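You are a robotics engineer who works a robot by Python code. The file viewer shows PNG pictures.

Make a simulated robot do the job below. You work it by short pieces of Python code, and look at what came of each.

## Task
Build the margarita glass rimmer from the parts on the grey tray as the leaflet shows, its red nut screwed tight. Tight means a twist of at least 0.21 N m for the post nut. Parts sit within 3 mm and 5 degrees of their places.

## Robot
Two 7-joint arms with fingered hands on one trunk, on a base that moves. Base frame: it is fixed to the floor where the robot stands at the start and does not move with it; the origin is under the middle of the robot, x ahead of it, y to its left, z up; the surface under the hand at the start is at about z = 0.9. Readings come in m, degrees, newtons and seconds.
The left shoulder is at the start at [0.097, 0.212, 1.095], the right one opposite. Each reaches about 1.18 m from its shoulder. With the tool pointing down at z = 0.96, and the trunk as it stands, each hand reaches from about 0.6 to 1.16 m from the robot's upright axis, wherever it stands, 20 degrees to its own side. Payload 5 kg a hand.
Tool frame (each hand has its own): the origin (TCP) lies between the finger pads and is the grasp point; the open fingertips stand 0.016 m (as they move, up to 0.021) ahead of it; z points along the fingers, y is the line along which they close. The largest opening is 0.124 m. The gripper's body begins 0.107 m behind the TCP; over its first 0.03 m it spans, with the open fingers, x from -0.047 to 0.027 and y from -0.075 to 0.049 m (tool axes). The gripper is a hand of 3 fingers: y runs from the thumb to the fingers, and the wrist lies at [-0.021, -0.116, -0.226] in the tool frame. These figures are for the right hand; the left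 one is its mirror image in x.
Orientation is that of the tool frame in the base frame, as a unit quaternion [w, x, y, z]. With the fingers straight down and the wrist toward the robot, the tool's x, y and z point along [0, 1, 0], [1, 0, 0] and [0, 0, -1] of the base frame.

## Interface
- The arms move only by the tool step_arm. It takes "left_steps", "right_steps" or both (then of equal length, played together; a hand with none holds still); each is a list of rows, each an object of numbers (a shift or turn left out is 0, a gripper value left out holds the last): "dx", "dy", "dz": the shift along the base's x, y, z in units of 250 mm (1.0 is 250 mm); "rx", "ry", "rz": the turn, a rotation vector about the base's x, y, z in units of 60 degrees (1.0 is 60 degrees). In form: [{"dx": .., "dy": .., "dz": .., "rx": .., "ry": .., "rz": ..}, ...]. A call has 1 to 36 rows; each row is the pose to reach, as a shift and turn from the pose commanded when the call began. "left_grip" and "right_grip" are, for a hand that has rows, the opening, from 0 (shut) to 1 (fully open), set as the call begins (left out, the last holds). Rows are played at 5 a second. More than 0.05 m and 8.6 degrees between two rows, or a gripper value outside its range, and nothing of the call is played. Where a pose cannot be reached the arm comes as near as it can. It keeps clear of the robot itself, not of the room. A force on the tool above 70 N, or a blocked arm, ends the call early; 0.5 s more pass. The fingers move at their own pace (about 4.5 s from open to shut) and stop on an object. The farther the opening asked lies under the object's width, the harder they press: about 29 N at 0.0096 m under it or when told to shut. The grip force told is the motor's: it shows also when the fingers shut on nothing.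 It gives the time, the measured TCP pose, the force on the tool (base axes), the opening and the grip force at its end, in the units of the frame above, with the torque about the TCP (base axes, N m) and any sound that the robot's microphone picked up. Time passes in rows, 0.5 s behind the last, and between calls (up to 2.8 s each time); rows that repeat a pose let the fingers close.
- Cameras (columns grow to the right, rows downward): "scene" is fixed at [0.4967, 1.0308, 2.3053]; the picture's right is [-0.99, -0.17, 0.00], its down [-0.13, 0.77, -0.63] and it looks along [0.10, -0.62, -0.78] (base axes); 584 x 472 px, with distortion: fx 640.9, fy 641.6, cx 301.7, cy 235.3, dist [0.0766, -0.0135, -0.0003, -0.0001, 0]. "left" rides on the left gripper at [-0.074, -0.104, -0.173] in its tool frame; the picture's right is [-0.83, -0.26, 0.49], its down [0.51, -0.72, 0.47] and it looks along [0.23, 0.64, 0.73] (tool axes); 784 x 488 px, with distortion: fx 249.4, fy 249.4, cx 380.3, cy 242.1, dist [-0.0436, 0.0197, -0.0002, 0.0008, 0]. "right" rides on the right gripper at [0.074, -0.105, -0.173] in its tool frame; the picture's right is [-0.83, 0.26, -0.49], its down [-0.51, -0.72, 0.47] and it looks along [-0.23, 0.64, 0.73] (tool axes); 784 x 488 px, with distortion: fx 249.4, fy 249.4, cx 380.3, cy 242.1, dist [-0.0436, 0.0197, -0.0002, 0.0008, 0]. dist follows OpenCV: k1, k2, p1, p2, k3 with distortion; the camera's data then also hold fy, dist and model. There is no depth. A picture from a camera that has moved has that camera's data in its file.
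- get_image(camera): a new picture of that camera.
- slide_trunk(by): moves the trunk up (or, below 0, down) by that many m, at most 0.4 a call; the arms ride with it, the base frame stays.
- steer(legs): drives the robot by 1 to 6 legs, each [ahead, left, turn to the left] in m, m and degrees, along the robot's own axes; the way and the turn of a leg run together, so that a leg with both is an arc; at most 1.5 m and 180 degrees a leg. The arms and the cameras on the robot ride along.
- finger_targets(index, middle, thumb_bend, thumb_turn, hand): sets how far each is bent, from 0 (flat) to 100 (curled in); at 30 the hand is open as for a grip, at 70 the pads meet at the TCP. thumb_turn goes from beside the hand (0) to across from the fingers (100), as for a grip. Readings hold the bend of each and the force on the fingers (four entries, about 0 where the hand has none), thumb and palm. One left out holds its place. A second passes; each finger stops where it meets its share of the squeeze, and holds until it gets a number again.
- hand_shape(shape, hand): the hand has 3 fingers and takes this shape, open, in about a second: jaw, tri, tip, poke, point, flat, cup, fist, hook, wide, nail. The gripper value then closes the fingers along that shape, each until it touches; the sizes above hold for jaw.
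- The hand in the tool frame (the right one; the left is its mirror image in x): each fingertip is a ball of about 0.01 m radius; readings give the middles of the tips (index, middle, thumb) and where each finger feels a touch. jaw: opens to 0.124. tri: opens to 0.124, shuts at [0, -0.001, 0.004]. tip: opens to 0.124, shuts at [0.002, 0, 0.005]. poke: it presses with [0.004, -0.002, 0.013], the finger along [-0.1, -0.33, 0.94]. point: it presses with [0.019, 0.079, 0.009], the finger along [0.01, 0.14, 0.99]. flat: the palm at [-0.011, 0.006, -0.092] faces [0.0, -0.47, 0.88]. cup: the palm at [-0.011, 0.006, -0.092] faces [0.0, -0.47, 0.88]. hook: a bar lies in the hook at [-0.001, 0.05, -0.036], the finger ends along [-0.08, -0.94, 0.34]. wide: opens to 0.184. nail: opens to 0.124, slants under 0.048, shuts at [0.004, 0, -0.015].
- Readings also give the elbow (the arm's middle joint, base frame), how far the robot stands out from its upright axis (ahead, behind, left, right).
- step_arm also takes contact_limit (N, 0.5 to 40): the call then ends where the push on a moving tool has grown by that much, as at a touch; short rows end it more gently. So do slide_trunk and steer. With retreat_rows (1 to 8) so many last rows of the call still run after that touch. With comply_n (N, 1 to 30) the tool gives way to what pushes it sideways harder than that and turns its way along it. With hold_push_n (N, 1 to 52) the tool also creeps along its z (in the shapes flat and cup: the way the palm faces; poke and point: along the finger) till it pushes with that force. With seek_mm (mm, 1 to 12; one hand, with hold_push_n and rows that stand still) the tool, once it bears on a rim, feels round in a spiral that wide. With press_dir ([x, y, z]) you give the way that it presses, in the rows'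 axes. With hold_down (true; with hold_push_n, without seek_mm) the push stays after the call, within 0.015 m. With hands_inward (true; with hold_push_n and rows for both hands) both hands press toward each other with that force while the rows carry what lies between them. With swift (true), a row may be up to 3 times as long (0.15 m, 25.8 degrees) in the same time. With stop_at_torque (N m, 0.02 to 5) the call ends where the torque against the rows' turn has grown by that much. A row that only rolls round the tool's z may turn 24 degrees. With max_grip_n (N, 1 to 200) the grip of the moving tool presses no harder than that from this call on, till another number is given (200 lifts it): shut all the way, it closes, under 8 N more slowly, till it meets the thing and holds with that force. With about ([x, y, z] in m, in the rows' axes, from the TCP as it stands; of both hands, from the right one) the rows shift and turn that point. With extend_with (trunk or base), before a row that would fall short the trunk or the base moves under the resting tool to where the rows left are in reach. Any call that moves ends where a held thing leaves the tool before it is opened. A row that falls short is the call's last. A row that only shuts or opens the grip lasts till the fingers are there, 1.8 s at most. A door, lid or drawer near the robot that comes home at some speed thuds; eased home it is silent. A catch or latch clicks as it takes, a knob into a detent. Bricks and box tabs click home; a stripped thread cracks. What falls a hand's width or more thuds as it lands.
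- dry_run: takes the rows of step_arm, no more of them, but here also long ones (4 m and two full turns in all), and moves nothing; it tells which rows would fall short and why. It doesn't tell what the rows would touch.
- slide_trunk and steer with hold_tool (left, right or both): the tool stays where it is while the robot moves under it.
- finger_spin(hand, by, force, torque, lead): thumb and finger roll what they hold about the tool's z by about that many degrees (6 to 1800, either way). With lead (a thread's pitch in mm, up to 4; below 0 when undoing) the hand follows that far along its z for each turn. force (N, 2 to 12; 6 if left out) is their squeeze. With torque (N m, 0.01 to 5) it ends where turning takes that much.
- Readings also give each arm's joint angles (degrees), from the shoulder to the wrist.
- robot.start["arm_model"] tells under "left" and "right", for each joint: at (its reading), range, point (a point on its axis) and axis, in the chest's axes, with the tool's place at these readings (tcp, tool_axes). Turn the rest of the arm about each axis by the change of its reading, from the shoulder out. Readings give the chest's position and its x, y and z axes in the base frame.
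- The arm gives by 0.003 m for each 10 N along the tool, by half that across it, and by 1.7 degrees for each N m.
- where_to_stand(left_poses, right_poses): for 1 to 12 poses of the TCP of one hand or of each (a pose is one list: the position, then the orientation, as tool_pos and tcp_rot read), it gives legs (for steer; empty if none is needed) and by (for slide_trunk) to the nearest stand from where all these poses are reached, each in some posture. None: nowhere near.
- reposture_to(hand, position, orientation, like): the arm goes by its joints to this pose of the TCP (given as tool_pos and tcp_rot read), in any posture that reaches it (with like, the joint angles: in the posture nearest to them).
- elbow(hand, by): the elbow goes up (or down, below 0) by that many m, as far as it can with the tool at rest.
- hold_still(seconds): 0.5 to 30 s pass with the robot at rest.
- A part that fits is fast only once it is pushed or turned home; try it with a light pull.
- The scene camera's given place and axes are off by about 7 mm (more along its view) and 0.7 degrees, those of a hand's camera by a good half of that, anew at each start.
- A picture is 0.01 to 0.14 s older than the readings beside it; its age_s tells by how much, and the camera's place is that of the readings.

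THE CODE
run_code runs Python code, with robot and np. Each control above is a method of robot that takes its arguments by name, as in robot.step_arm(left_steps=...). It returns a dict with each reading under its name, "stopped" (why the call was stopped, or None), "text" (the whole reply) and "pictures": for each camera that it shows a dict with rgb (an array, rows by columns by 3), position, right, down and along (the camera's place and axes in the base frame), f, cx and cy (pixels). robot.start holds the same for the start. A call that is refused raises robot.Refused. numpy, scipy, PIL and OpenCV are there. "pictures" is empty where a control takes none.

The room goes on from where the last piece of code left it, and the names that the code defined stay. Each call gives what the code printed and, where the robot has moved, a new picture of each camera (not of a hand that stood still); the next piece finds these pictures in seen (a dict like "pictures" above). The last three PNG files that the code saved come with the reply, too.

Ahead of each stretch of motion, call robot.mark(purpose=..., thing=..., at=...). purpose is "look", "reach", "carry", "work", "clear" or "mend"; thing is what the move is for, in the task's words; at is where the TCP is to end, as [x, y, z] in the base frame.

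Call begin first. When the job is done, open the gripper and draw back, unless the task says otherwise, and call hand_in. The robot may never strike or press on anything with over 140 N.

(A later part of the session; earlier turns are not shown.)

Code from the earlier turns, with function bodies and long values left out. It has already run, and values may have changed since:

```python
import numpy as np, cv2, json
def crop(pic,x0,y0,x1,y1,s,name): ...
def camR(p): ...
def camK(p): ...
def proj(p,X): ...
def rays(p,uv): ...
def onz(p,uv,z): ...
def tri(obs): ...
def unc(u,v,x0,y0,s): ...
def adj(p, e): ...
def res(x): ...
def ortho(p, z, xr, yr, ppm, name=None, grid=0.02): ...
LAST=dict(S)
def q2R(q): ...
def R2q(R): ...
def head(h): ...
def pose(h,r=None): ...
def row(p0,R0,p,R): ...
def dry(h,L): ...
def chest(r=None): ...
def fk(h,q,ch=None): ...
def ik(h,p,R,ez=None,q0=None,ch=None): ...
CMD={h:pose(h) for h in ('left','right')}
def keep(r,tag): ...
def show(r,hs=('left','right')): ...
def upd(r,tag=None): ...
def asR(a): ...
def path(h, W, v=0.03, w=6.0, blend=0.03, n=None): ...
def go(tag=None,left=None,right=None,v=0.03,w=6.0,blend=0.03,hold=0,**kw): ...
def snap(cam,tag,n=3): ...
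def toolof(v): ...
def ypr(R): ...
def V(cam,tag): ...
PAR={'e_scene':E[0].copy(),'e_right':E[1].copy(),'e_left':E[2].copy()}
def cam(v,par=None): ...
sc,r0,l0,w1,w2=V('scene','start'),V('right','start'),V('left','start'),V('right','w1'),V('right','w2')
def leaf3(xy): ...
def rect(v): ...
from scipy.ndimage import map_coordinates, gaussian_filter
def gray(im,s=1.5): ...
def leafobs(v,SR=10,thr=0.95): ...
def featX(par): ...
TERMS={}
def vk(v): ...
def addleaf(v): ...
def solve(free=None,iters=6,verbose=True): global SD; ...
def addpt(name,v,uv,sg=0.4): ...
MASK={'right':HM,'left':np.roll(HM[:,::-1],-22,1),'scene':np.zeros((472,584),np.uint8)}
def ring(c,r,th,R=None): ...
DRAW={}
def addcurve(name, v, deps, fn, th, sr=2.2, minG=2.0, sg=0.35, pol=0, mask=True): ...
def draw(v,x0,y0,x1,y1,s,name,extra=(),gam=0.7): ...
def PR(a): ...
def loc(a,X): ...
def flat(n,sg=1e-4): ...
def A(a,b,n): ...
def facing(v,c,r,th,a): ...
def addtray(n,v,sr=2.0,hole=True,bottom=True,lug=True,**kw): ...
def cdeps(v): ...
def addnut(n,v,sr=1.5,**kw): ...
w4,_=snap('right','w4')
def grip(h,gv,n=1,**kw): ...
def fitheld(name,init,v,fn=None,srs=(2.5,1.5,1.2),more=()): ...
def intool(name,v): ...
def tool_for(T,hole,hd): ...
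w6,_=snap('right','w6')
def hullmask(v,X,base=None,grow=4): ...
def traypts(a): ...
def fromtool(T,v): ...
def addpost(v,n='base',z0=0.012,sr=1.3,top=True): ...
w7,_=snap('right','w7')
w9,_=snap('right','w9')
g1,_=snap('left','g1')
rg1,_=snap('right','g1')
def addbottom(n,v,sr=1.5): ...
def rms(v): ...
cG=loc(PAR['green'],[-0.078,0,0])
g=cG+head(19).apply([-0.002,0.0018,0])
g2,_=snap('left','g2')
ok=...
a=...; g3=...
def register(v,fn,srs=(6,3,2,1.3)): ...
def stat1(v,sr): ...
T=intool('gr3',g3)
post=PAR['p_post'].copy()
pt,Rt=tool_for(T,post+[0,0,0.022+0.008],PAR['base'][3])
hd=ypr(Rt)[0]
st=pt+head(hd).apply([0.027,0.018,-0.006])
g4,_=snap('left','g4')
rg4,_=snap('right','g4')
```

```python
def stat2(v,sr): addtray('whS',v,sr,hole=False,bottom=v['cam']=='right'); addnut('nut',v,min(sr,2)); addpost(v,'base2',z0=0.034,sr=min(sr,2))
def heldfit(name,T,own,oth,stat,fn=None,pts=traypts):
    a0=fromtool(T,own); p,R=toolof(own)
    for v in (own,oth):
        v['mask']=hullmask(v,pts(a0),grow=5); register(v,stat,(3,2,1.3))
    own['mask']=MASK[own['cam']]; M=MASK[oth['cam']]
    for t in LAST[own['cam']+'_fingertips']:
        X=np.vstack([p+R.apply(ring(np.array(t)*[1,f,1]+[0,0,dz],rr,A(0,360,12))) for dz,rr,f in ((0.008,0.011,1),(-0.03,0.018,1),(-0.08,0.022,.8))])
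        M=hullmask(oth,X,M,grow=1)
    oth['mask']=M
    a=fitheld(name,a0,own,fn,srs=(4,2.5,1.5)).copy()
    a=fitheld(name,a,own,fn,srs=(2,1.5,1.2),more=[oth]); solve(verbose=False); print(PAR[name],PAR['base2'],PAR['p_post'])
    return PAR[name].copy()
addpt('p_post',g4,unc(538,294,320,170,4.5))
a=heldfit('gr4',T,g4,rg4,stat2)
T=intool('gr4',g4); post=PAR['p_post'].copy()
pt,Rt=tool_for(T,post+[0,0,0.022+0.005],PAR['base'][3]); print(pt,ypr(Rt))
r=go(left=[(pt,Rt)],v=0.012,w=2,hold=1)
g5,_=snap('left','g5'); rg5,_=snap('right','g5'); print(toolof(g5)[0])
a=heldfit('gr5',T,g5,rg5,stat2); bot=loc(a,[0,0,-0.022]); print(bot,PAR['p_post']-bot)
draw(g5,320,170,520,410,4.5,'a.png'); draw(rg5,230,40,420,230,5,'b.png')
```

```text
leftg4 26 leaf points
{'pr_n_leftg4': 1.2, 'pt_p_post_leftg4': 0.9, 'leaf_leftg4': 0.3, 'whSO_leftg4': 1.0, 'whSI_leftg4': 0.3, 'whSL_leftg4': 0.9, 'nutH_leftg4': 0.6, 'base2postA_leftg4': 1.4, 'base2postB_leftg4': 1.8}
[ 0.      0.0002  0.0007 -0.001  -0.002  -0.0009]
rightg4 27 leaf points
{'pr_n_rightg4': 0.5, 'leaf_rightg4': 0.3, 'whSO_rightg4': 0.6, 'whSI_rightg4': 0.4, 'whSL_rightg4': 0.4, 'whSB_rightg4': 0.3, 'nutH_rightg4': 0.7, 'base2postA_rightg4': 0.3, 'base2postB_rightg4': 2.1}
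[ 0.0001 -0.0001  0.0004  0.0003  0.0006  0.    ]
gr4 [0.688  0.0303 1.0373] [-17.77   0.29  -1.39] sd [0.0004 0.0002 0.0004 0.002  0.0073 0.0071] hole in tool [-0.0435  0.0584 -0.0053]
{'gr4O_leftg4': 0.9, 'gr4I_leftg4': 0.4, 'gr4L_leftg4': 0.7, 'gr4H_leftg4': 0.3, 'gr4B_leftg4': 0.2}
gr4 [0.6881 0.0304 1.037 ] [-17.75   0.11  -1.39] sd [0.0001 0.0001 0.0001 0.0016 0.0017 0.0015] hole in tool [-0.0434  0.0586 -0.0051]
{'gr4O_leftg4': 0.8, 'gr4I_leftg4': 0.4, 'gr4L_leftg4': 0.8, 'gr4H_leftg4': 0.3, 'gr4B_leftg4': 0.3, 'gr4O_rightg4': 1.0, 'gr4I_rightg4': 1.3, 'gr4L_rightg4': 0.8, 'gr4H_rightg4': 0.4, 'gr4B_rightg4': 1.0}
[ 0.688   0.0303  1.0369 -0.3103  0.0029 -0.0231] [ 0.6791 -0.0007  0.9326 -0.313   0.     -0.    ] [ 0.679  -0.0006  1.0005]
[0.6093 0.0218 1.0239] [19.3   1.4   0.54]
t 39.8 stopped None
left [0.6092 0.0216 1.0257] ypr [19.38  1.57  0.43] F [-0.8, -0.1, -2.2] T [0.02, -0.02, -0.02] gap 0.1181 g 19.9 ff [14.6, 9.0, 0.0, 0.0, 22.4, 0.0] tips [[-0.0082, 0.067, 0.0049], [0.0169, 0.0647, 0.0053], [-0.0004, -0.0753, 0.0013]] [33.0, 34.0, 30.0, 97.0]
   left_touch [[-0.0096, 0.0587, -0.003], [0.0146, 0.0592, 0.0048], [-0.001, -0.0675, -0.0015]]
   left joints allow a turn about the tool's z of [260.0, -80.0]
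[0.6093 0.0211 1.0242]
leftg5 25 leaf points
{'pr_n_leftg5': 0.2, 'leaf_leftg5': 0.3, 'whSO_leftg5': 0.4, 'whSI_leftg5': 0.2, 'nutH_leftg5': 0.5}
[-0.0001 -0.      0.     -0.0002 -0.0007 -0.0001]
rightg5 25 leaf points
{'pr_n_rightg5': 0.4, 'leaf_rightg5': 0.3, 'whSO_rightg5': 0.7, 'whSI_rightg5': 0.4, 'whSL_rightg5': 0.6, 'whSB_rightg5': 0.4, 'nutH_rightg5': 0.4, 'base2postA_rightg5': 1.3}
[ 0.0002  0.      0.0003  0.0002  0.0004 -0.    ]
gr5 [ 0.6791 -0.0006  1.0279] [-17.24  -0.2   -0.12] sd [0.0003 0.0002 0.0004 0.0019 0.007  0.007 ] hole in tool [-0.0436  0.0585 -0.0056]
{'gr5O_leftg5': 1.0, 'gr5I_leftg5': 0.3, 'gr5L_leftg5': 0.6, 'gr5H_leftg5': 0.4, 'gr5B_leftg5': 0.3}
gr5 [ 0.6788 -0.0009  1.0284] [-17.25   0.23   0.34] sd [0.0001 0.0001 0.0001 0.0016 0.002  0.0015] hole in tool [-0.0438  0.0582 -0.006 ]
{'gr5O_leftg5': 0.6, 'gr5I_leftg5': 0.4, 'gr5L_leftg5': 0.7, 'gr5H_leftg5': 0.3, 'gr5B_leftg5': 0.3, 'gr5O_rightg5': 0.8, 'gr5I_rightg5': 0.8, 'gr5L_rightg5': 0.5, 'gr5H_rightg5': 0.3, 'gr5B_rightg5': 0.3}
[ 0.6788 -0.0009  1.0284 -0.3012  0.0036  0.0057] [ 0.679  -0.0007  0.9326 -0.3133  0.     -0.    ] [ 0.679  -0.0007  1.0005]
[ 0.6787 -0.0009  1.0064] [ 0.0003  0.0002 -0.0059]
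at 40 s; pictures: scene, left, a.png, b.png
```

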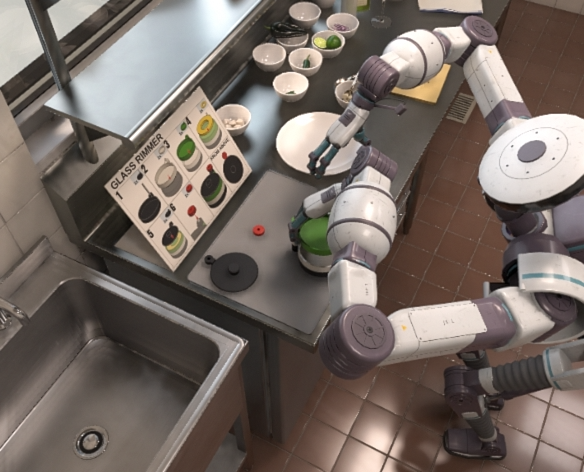

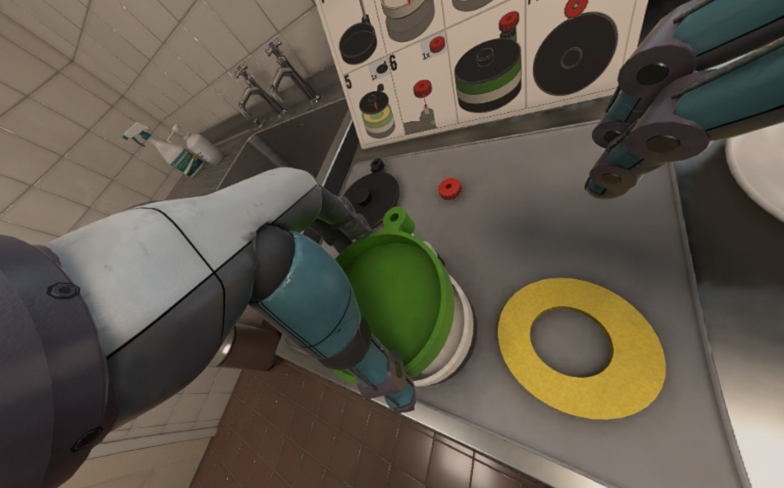

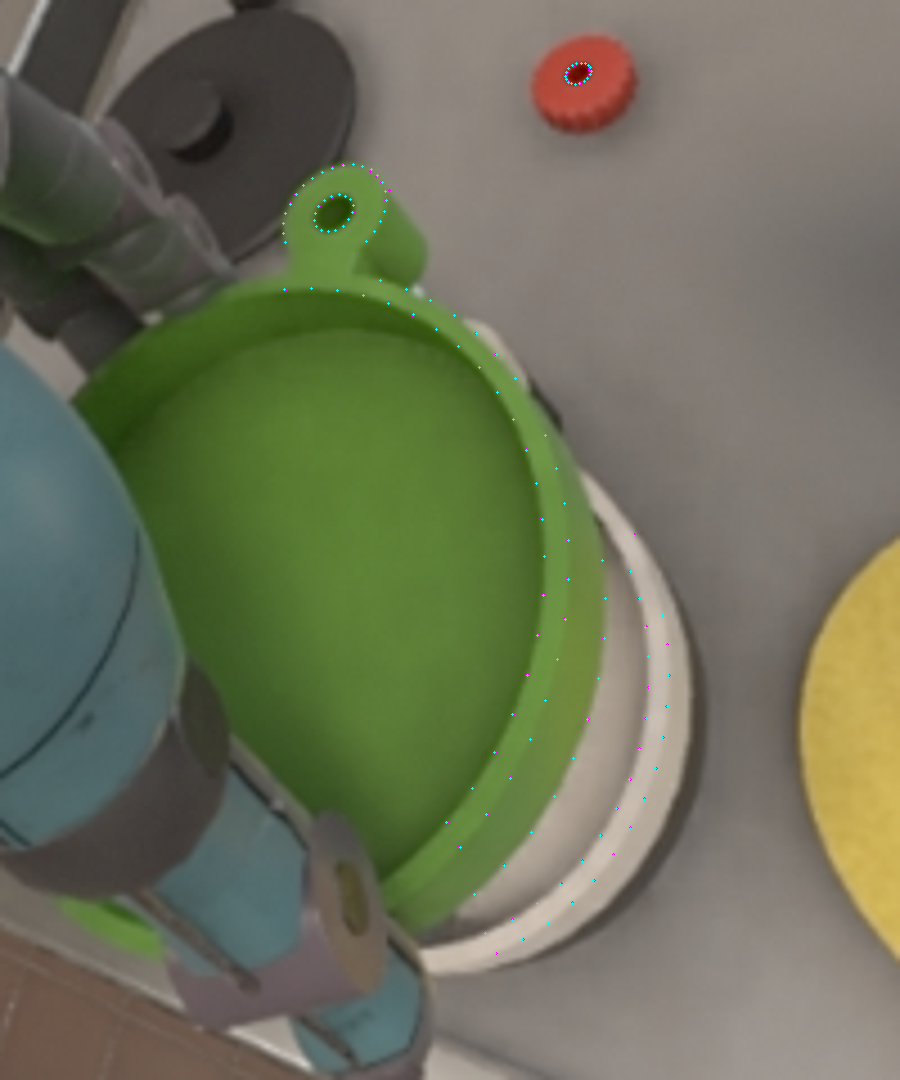

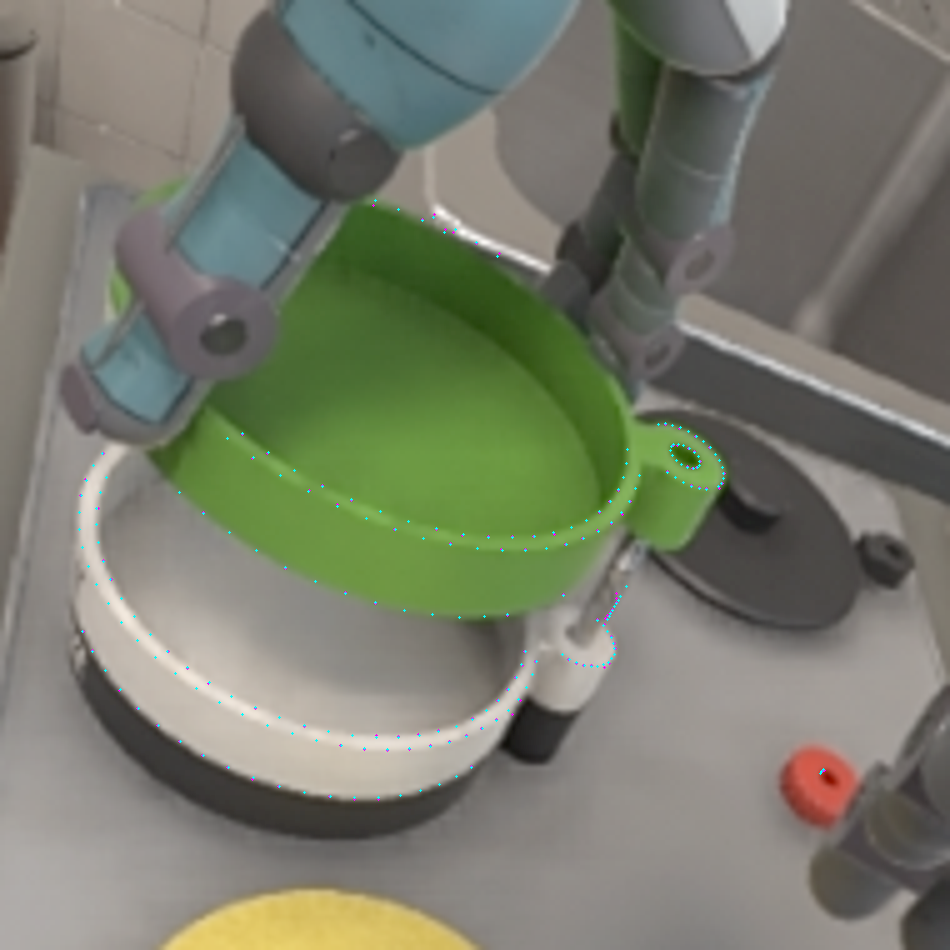

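```python
def rowsto(h,L,**kw):
    r=upd(robot.step_arm(**{h+'_steps':[row(*CMD[h],p,R) for p,R in L]},**kw))
    if r['stopped']: CMD[h]=(np.r_[L[-1][0][:2],pose(h,r)[0][2]],L[-1][1])
    else: CMD[h]=L[-1]
    show(r,[h]); return r
c0,R0=CMD['left']; d=np.r_[(PAR['p_post']-bot)[:2],0]; dz=bot[2]-PAR['whS'][2]; print(dz)
zs=[0.002,0.004,0.006,0.008,0.011,0.015,0.020,0.025,0.030,0.035,0.040,0.045,0.049,dz,dz]
r=rowsto('left',[(c0+d-[0,0,z],R0) for z in zs],contact_limit=3)
g6,_=snap('left','g6'); rg6,_=snap('right','g6'); print(toolof(g6)[0])
crop(g6,320,170,520,410,4.5,'a.png'); crop(rg6,230,40,420,230,5,'b.png')
```

```text
0.05153420829105737
t 43.4 stopped stopped in row 15 (left hand): the force on the tool changed by as much as was asked; the commanded pose now lies on the row's line, as far along as the tool got
left [0.6106 0.022  0.9733] ypr [19.38  1.38  0.57] F [1.1, 0.2, -0.2] T [0.0, -0.05, -0.03] gap 0.118 g 19.7 ff [12.7, 9.0, 0.1, 0.0, 20.6, 0.1] tips [[-0.009, 0.0667, 0.0053], [0.0169, 0.0647, 0.0053], [0.001, -0.0757, 0.0006]] [34.0, 34.0, 30.0, 97.0]
   left_touch [[-0.0087, 0.0583, -0.0029], [0.0141, 0.0595, 0.0048], [0.0003, -0.0668, -0.0013]]
   left joints allow a turn about the tool's z of [270.0, -80.0]
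   stopped in row 15 (left hand) the force on the tool changed by as much as was asked; the commanded pose now lies on the row's line, as far along as the tool got
[0.6103 0.0216 0.9733]
at 43 s; pictures: scene, left, a.png, b.png
```

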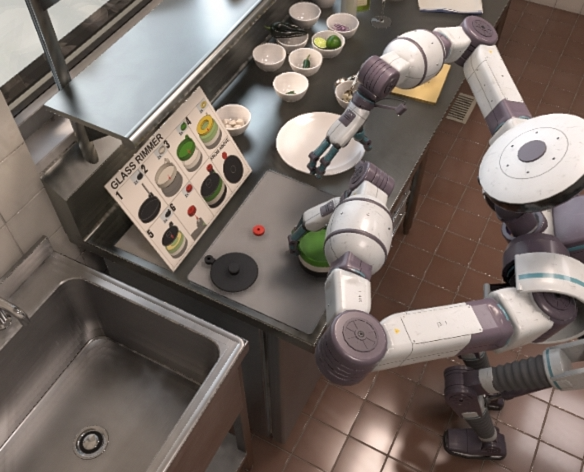

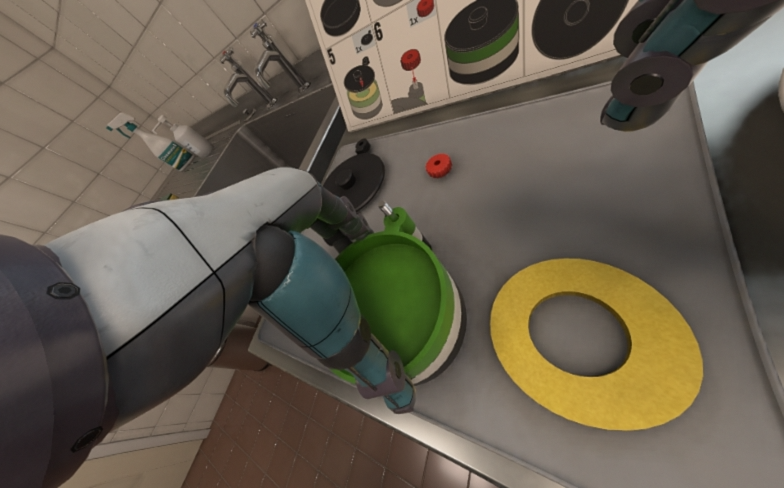

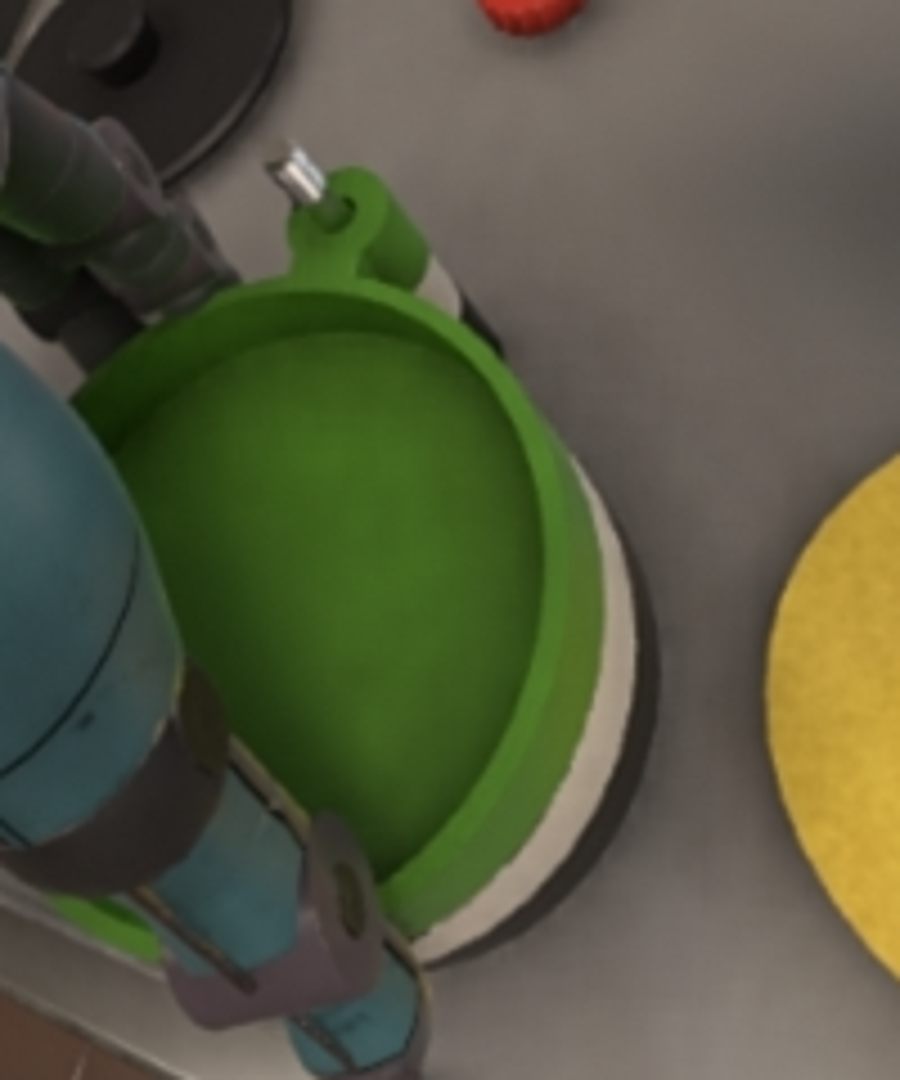

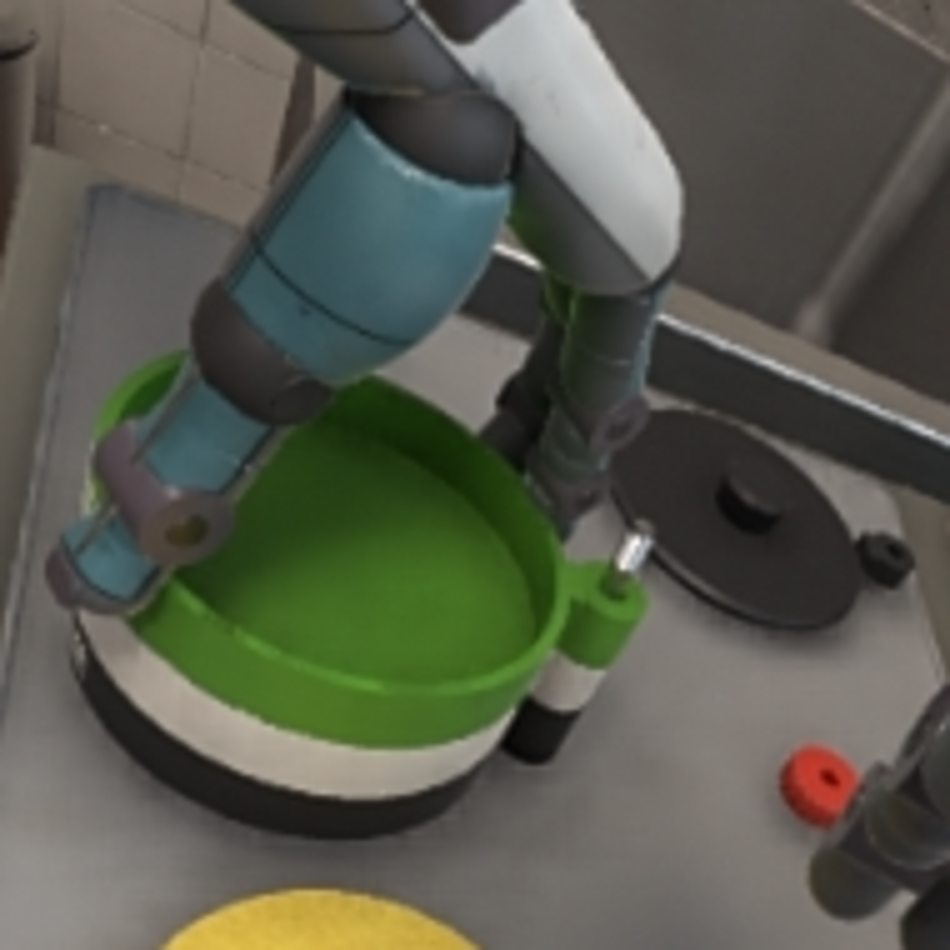

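```python
T=intool('gr5',g5)
def stat3(v,sr):
    addbottom('whS',v,sr); addbottom('base2',v,sr)
    if v['cam']=='left': addnut('nut',v,min(sr,2))
a=heldfit('gr6',T,g6,rg6,stat3,fn=lambda n,v,sr:addtray(n,v,sr,hole=False))
cen=lambda n:loc(PAR[n],[-.078,0,0])
print('centres',[cen(n) for n in ('base','base2','whS','gr6')])
# sponge: x,y,top z,Ro,Ri,bottom z
c=onz(cam(rg1),[(299,256)],0.921)[0]; PAR['sp']=np.r_[c,0.057,0.029,0.911]
def addsp(n,v,sr):
    addcurve(n+'O',v,[n],lambda par,th:ring(par[n][:3],par[n][3],th),A(0,355,72),sr,minG=8)
    addcurve(n+'I',v,[n],lambda par,th:ring(par[n][:3],par[n][4],th),A(0,350,36),sr,minG=8)
for v in (g4,g5,g6,rg1): v['mask']=MASK[v['cam']]
for sr in (5,3,1.5,1.2):
    for v in (g4,g5,g6,rg1,r0,l0,w1): addsp('sp',v,sr)
    solve(['sp'],verbose=False)
print('sp',PAR['sp'])
# lid: origin at hole top. ld: disc R, disc top z, knob R, knob top z, disc bottom z, knob foot R
PAR['lid']=np.r_[PAR['p_lid'],-0.305,0,0]; flat('lid'); PAR['ld']=np.array([0.064,-0.008,0.015,0.010,-0.012,0.013])
def away(v,c,r,th,a,lim=-0.1):
    X=loc(a,ring(c,r,th)); n=X-loc(a,np.array(c)); d=cam(v)['position']-X
    return th[(n*d).sum(1)/r/np.linalg.norm(d,axis=1)<lim]
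def addlid(n,v,sr,hole=True):
    D=[n,'dim','ld']; d=PAR['ld']; a=PAR[n]
    addcurve(n+'O',v,D,lambda par,th:loc(par[n],ring((-.078,0,par['ld'][1]),par['ld'][0],th)),away(v,(-.078,0,d[1]),d[0],A(16,344,70),a),sr)
    addcurve(n+'B',v,D,lambda par,th:loc(par[n],ring((-.078,0,par['ld'][4]),0.064,th)),facing(v,(-.078,0,d[4]),d[0],A(16,344,70),a),sr)
    addcurve(n+'L',v,D,lambda par,th:loc(par[n],ring((0,0,0),0.012,th)),A(-120,120,22),min(sr,2.5))
    if hole: addcurve(n+'H',v,D,lambda par,th:loc(par[n],ring((0,0,0),par['dim'][4],th)),A(0,337.5,16),min(sr,1.5))
    addcurve(n+'K',v,D,lambda par,th:loc(par[n],ring((-.078,0,par['ld'][3]),par['ld'][2],th)),facing(v,(-.078,0,d[3]),d[2],A(0,350,36),a),min(sr,2.5))
    addcurve(n+'F',v,D,lambda par,th:loc(par[n],ring((-.078,0,par['ld'][1]),par['ld'][5],th)),facing(v,(-.078,0,d[1]),d[5],A(0,350,36),a),min(sr,2.5))
for sr in (4,2.5,1.5,1.2):
    for v in (r0,l0,w1,w6,w7,w9,g1,g2,rg1): addlid('lid',v,sr)
    solve(['lid','ld'],verbose=False)
print('lid',PAR['lid'],PAR['ld'],cen('lid'))
draw(w9,70,80,350,220,4.5,'a.png',gam=0.5,extra=[ring(PAR['nut'][:3],.016,A(0,360,30)),ring(PAR['nut'][:3]-[0,0,0.010],.016,A(0,360,30))]); draw(l0,620,30,784,230,5,'b.png',extra=[ring(np.r_[PAR['sp'][:2],0.9107],PAR['sp'][3],A(0,360,70))])
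draw(w6,0,260,240,488,4,'c.png',extra=[ring(cen('green')-[0,0,0.018],.06,A(0,360,90))])
```

```text
leftg6 17 leaf points
{'pr_n_leftg6': 0.6, 'leaf_leftg6': 0.3, 'whSB_leftg6': 0.5, 'base2B_leftg6': 0.6, 'nutH_leftg6': 0.6}
[ 0.0003  0.0001 -0.     -0.0006  0.0001  0.0016]
rightg6 23 leaf points
{'pr_n_rightg6': 0.1, 'leaf_rightg6': 0.3, 'whSB_rightg6': 0.5, 'base2B_rightg6': 0.3}
[-0.     -0.      0.      0.0002  0.0003  0.0003]
gr6 [ 0.6794 -0.001   0.9767] [-17.59   0.09   0.26] sd [0.0004 0.0003 0.0005 0.0023 0.0073 0.0072] hole in tool [-0.0442  0.0576 -0.0049]
{'gr6O_leftg6': 0.9, 'gr6I_leftg6': 0.3, 'gr6L_leftg6': 0.8, 'gr6B_leftg6': 0.5}
gr6 [ 0.6794 -0.0011  0.9768] [-17.58   0.23   0.35] sd [0.0001 0.0001 0.0002 0.002  0.0023 0.002 ] hole in tool [-0.0443  0.0575 -0.005 ]
{'gr6O_leftg6': 0.8, 'gr6I_leftg6': 0.3, 'gr6L_leftg6': 0.9, 'gr6B_leftg6': 0.6, 'gr6O_rightg6': 0.9, 'gr6I_rightg6': 1.2, 'gr6L_rightg6': 0.9, 'gr6B_rightg6': 0.5}
[ 0.6793 -0.0012  0.9768 -0.3067  0.0038  0.0062] [ 0.679  -0.0008  0.9327 -0.3114 -0.      0.    ] [ 0.679  -0.0007  1.0005]
centres [array([0.6046, 0.0227, 0.9327]), array([0.6048, 0.0231, 0.9327]), array([0.6042, 0.0226, 0.9549]), array([0.605 , 0.0224, 0.9774])]
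sp [ 0.5771 -0.1174  0.9158  0.0581  0.0299  0.911 ]
lid [ 0.9009  0.0866  0.9226 -0.3068  0.      0.    ] [ 0.0635 -0.0085  0.0159  0.0068 -0.0121  0.0129] [0.8265 0.1101 0.9227]
at 43 s; pictures: a.png, b.png, c.png
```

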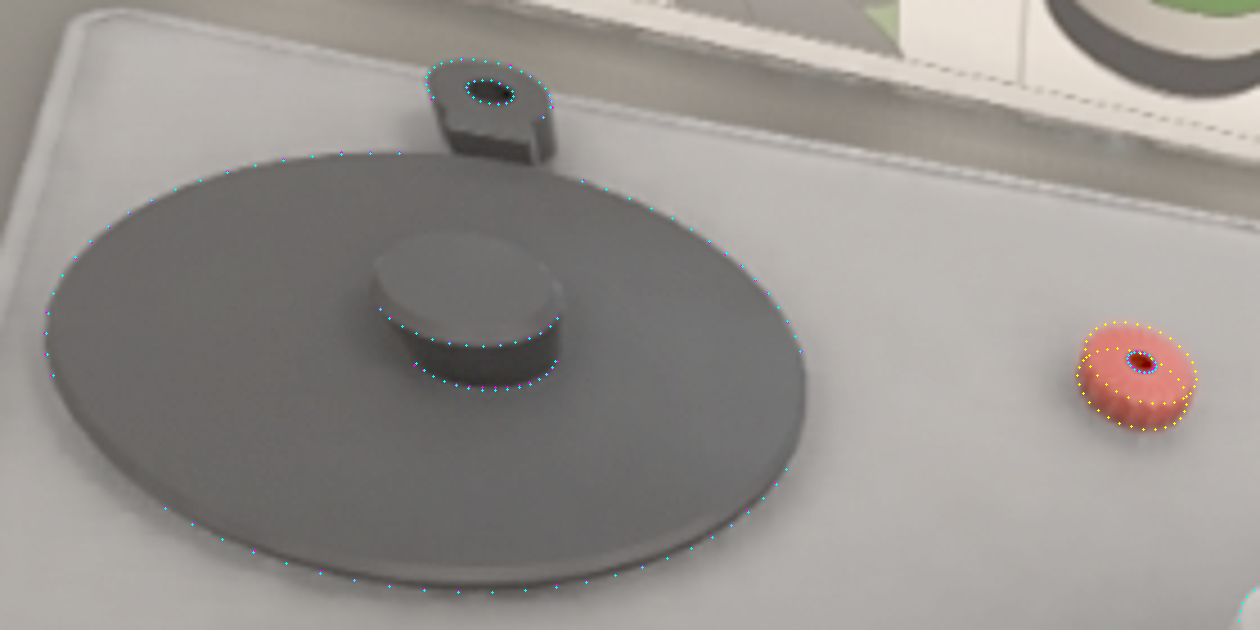

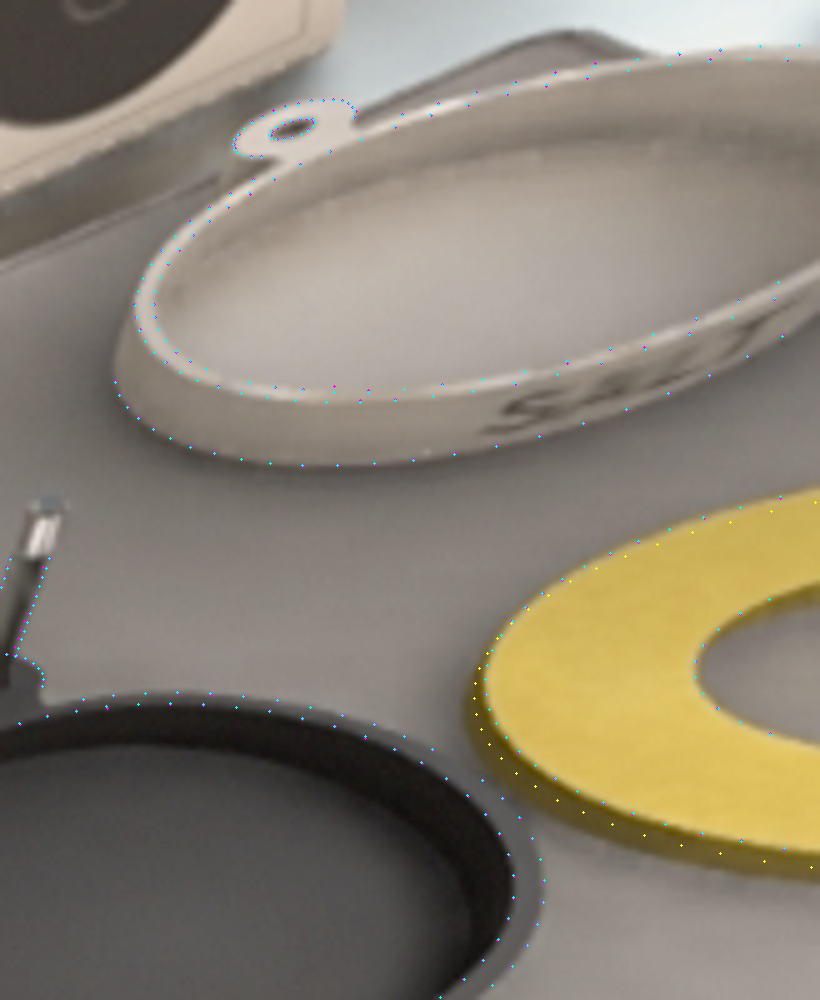

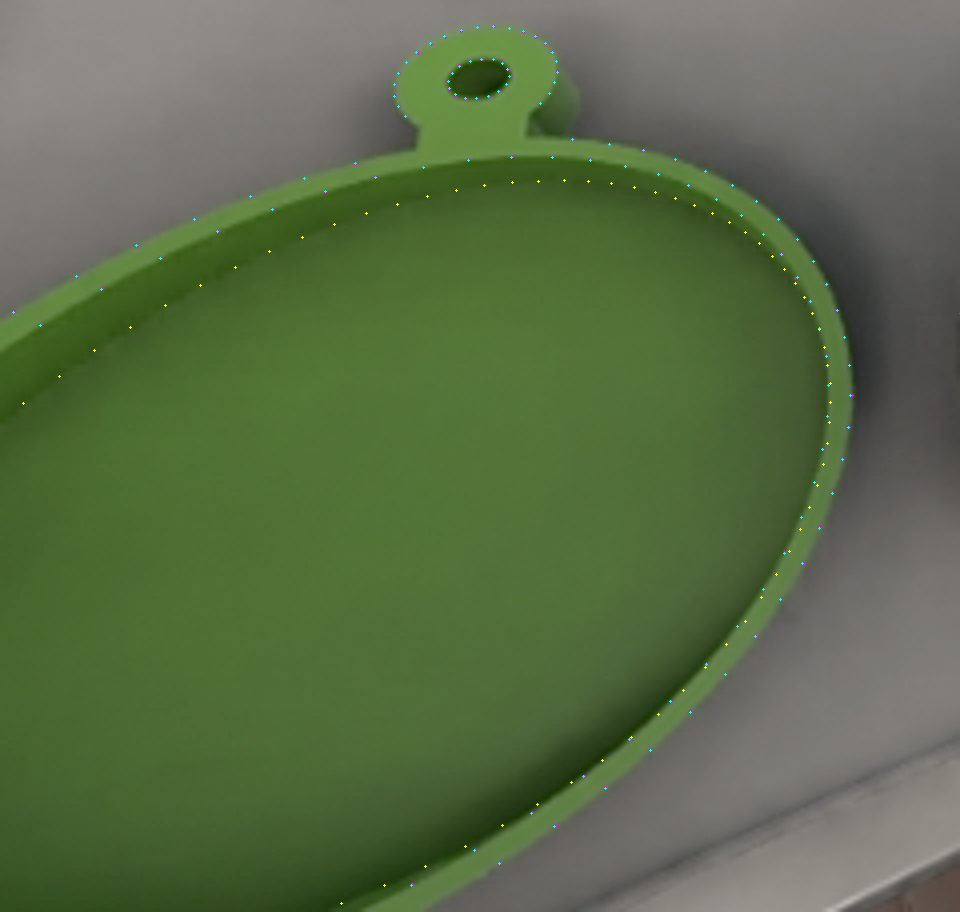

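```python
for k in [k for k in TERMS if k.startswith('sp')]: del TERMS[k]; DRAW.pop(k,None)
PAR['sp']=np.r_[0.577,-0.117,0.919,0,0,0]; PAR['sd']=np.array([0.0575,0.030,-0.008]); TERMS['pr_sp']=(['sp'],lambda par:par['sp'][3:]/1e-4)
def addsp(n,v,sr):
    D=[n,'sd']; d=PAR['sd']; a=PAR[n]; TERMS['pr_y'+n]=([n],lambda par,y=a[3]:(par[n][3:4]-y)/1e-3)
    addcurve(n+'O',v,D,lambda par,th:loc(par[n],ring((0,0,0),par['sd'][0],th)),away(v,(0,0,0),d[0],A(0,355,72),a,0),sr,minG=5)
    addcurve(n+'OB',v,D,lambda par,th:loc(par[n],ring((0,0,par['sd'][2]),par['sd'][0],th)),facing(v,(0,0,d[2]),d[0],A(0,355,72),a),sr,minG=5)
    addcurve(n+'I',v,D,lambda par,th:loc(par[n],ring((0,0,0),par['sd'][1],th)),facing(v,(0,0,0),d[1],A(0,350,36),a),sr,minG=5)
    addcurve(n+'IB',v,D,lambda par,th:loc(par[n],ring((0,0,par['sd'][2]),par['sd'][1],th)),away(v,(0,0,d[2]),d[1],A(0,350,36),a),sr,minG=5)
def yel(v):
    u=dict(v); f=v['rgb'].astype(float); y=np.clip((f[...,0]+f[...,1])/2-f[...,2],0,None); y=np.minimum(y/(f[...,:2].mean(2)+5),0.55)*300
    u['sm']=np.repeat(gaussian_filter(y,.5)[...,None],3,2); return u
for sr in (3,2,1.5):
    for v in (g4,g5,g6,rg1,r0,l0,w1,w4): addsp('sp',yel(v),sr)
    solve(['sp','sd'],verbose=False)
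print('sp',PAR['sp'],PAR['sd'])
draw(g6,480,245,720,440,5,'a.png'); draw(l0,700,110,784,220,8,'b.png',extra=[ring(PAR['sp'][:3],PAR['sd'][0],A(0,360,70))])
for h,p,a in [('left',(0.8265,0.110,0.93),-60),('left',(0.8265,0.110,0.93),-17),('left',(0.605,0.023,1.0),-60),('left',(0.605,0.023,1.0),-17),('left',(0.605,0.023,1.0),-107),('right',(0.679,0,1.0),72),('right',(0.679,0,1.0),100),('right',(0.79,-0.036,0.92),100)]:
    q,e,c=ik(h,np.array(p),head(a),1.15); print(h,p,a,q.round(0),round(e,2),c[3].round(3),c[5].round(3))
```

```text
sp [ 0.5774 -0.1171  0.9159  0.      0.      0.    ] [ 0.059   0.0293 -0.0092]
left (0.8265, 0.11, 0.93) -60 [135.  44. -96.  92. 106. -54. -16.] 0.0 [0.461 0.521 1.15 ] [0.787 0.221 1.156]
left (0.8265, 0.11, 0.93) -17 [135.  45. -95. 103.  70. -63.  48.] 0.0 [0.46  0.522 1.15 ] [0.722 0.164 1.156]
left (0.605, 0.023, 1.0) -60 [134.  49. -82. 125.  92. -63.  19.] 0.0 [0.433 0.55  1.15 ] [0.566 0.134 1.226]
left (0.605, 0.023, 1.0) -17 [133.  43. -79. 132.  70. -87.  71.] 0.0 [0.467 0.513 1.15 ] [0.5   0.077 1.226]
left (0.605, 0.023, 1.0) -107 [134.  44. -84. 111. 123. -70. -41.] 0.0 [0.463 0.518 1.15 ] [0.659 0.127 1.226]
right (0.679, 0, 1.0) 72 [134.  42. -84. 110. 102. -62.  -4.] 0.0 [ 0.471 -0.508  1.15 ] [ 0.664 -0.117  1.226]
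right (0.679, 0, 1.0) 100 [133.  39. -84. 101. 121. -70. -39.] 0.0 [ 0.491 -0.482  1.15 ] [ 0.72  -0.11   1.226]
right (0.79, -0.036, 0.92) 100 [134.  34. -97.  83. 128. -67. -59.] 0.0 [ 0.51  -0.451  1.15 ] [ 0.831 -0.146  1.146]
at 43 s; pictures: a.png, b.png
```

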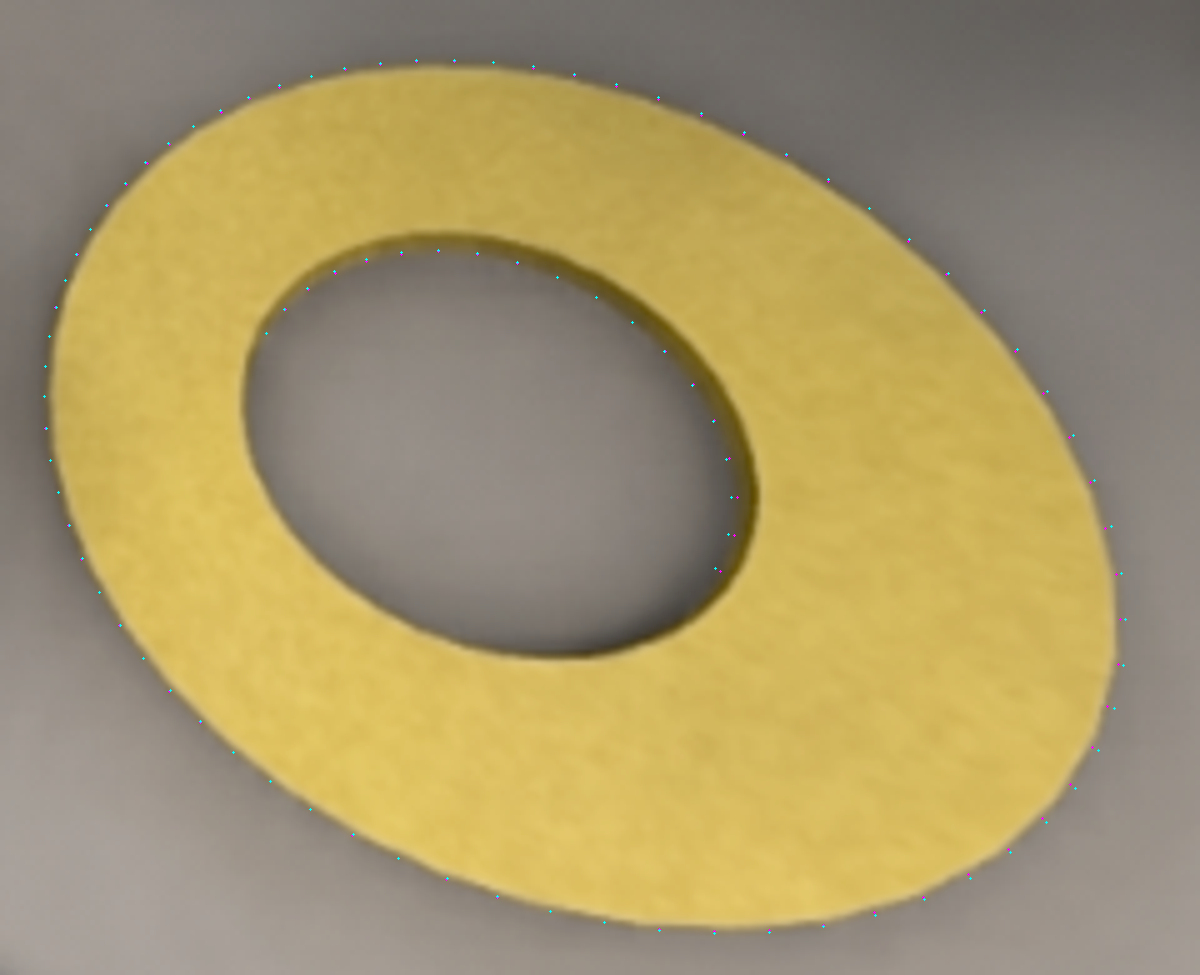

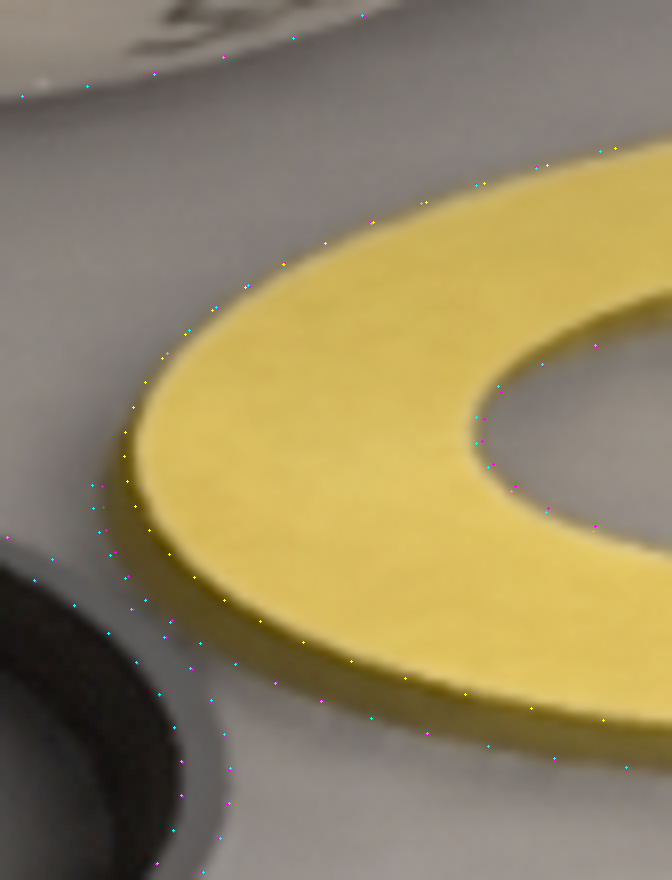

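```python
for k in [k for k in TERMS if k.startswith('sp')]: del TERMS[k]; DRAW.pop(k,None)
PAR['sd']=np.array([0.058,0.030,-0.008]); TERMS['pr_sd']=(['sd'],lambda par:(par['sd']-[0.058,0.030,-0.008])/2e-4)
def addsp(n,v,sr):
    D=[n,'sd']; TERMS['pr_y'+n]=([n],lambda par,y=PAR[n][3]:(par[n][3:4]-y)/1e-3)
    addcurve(n+'O',v,D,lambda par,th:loc(par[n],ring((0,0,0),par['sd'][0],th)),A(0,355,72),sr,minG=8)
    addcurve(n+'I',v,D,lambda par,th:loc(par[n],ring((0,0,0),par['sd'][1],th)),A(0,350,36),sr,minG=8)
for sr in (2,1.3):
    for v in (g4,g5,g6,rg1,r0,l0,w1,w4): addsp('sp',v,sr)
    solve(verbose=False)
print(PAR['sp'],PAR['sd'],PAR['base'])
c0,R0=CMD['left']
robot.mark(purpose='clear',thing='green tray',at=[0.70,0.19,1.04])
r=grip('left',0.83)
r=go(left=[(c0+[0,0,0.06],19),((0.70,0.19,1.04),19)],v=0.035,blend=0.02)
u=np.array([np.cos(np.radians(45)),np.sin(np.radians(45)),0]); gs=PAR['sp'][:3]-0.044*u
robot.mark(purpose='reach',thing='yellow sponge',at=[gs[0],gs[1],0.912])
r=upd(robot.hand_shape(shape='nail',hand='right')); show(r,['right'])
r=go(right=[(np.r_[gs[:2]+[0.003,-0.003],0.955],45)],v=0.018,right_grip=0.33,hold=1)
s1,_=snap('right','s1'); ls1,_=snap('left','s1'); print(toolof(s1)[0],toolof(ls1)[0])
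```

```text
[ 0.5772 -0.1172  0.9157  0.      0.      0.    ] [ 0.0581  0.0299 -0.008 ] [ 0.6791 -0.0006  0.9327 -0.3055 -0.     -0.    ]
t 45.1 stopped None
left [0.6106 0.022  0.9732] ypr [19.38  1.57  0.43] F [0.4, 0.2, 0.3] T [0.01, 0.03, -0.03] gap 0.1528 g 0.0 ff [0.1, 0.0, 0.0, 0.0, 0.0, 0.0] tips [[-0.0095, 0.0843, -0.0047], [0.0156, 0.086, -0.0039], [0.0001, -0.0879, -0.0078]] [25.0, 24.0, 0.0, 100.0]
   left_mean force [0.31, 0.03, -0.12]
   right_mean force [0.02, -0.02, -0.06]
   left joints allow a turn about the tool's z of [270.0, -80.0]
t 47.5 stopped None
left [0.7011 0.1903 1.0401] ypr [18.8  -0.09  0.07] F [0.1, 0.0, -0.4] T [0.02, 0.0, 0.03] gap 0.1527 g 0.1 ff [0.0, 0.0, 0.0, 0.0, 0.0, 0.0] tips [[-0.0095, 0.0843, -0.0047], [0.0156, 0.086, -0.0039], [-0.0006, -0.0862, -0.0068]] [25.0, 24.0, 0.0, 100.0]
   left joints allow a turn about the tool's z of [240.0, -100.0]
t 48.4 stopped None
right [ 0.5868 -0.2151  1.0406] ypr [44.97  0.27 -0.24] F [-0.2, -0.2, 0.0] T [0.01, 0.0, -0.01] gap 0.1118 g 0.0 ff [0.0, 0.1, 0.0, 0.0, 0.1, 0.0] tips [[-0.0004, 0.0668, 0.0045], [-0.0126, -0.0042, -0.0542], [0.002, -0.0726, 0.0018]] [32.0, 91.0, 34.0, 97.0]
t 51.0 stopped None
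right [ 0.5506 -0.1512  0.9546] ypr [44.97  0.27 -0.24] F [-0.8, -0.1, 0.2] T [0.0, 0.03, -0.04] gap 0.0407 g 0.0 ff [0.1, 0.0, 0.0, 0.1, 0.0, 0.1] tips [[0.0035, 0.0302, -0.014], [-0.013, -0.0046, -0.0576], [0.0029, -0.0325, -0.0166]] [67.0, 93.0, 49.0, 100.0]
   right joints allow a turn about the tool's z of [30.0, -210.0]
[ 0.5482 -0.1507  0.9542] [0.7017 0.1911 1.0406]
at 51 s; pictures: scene, right, left
```

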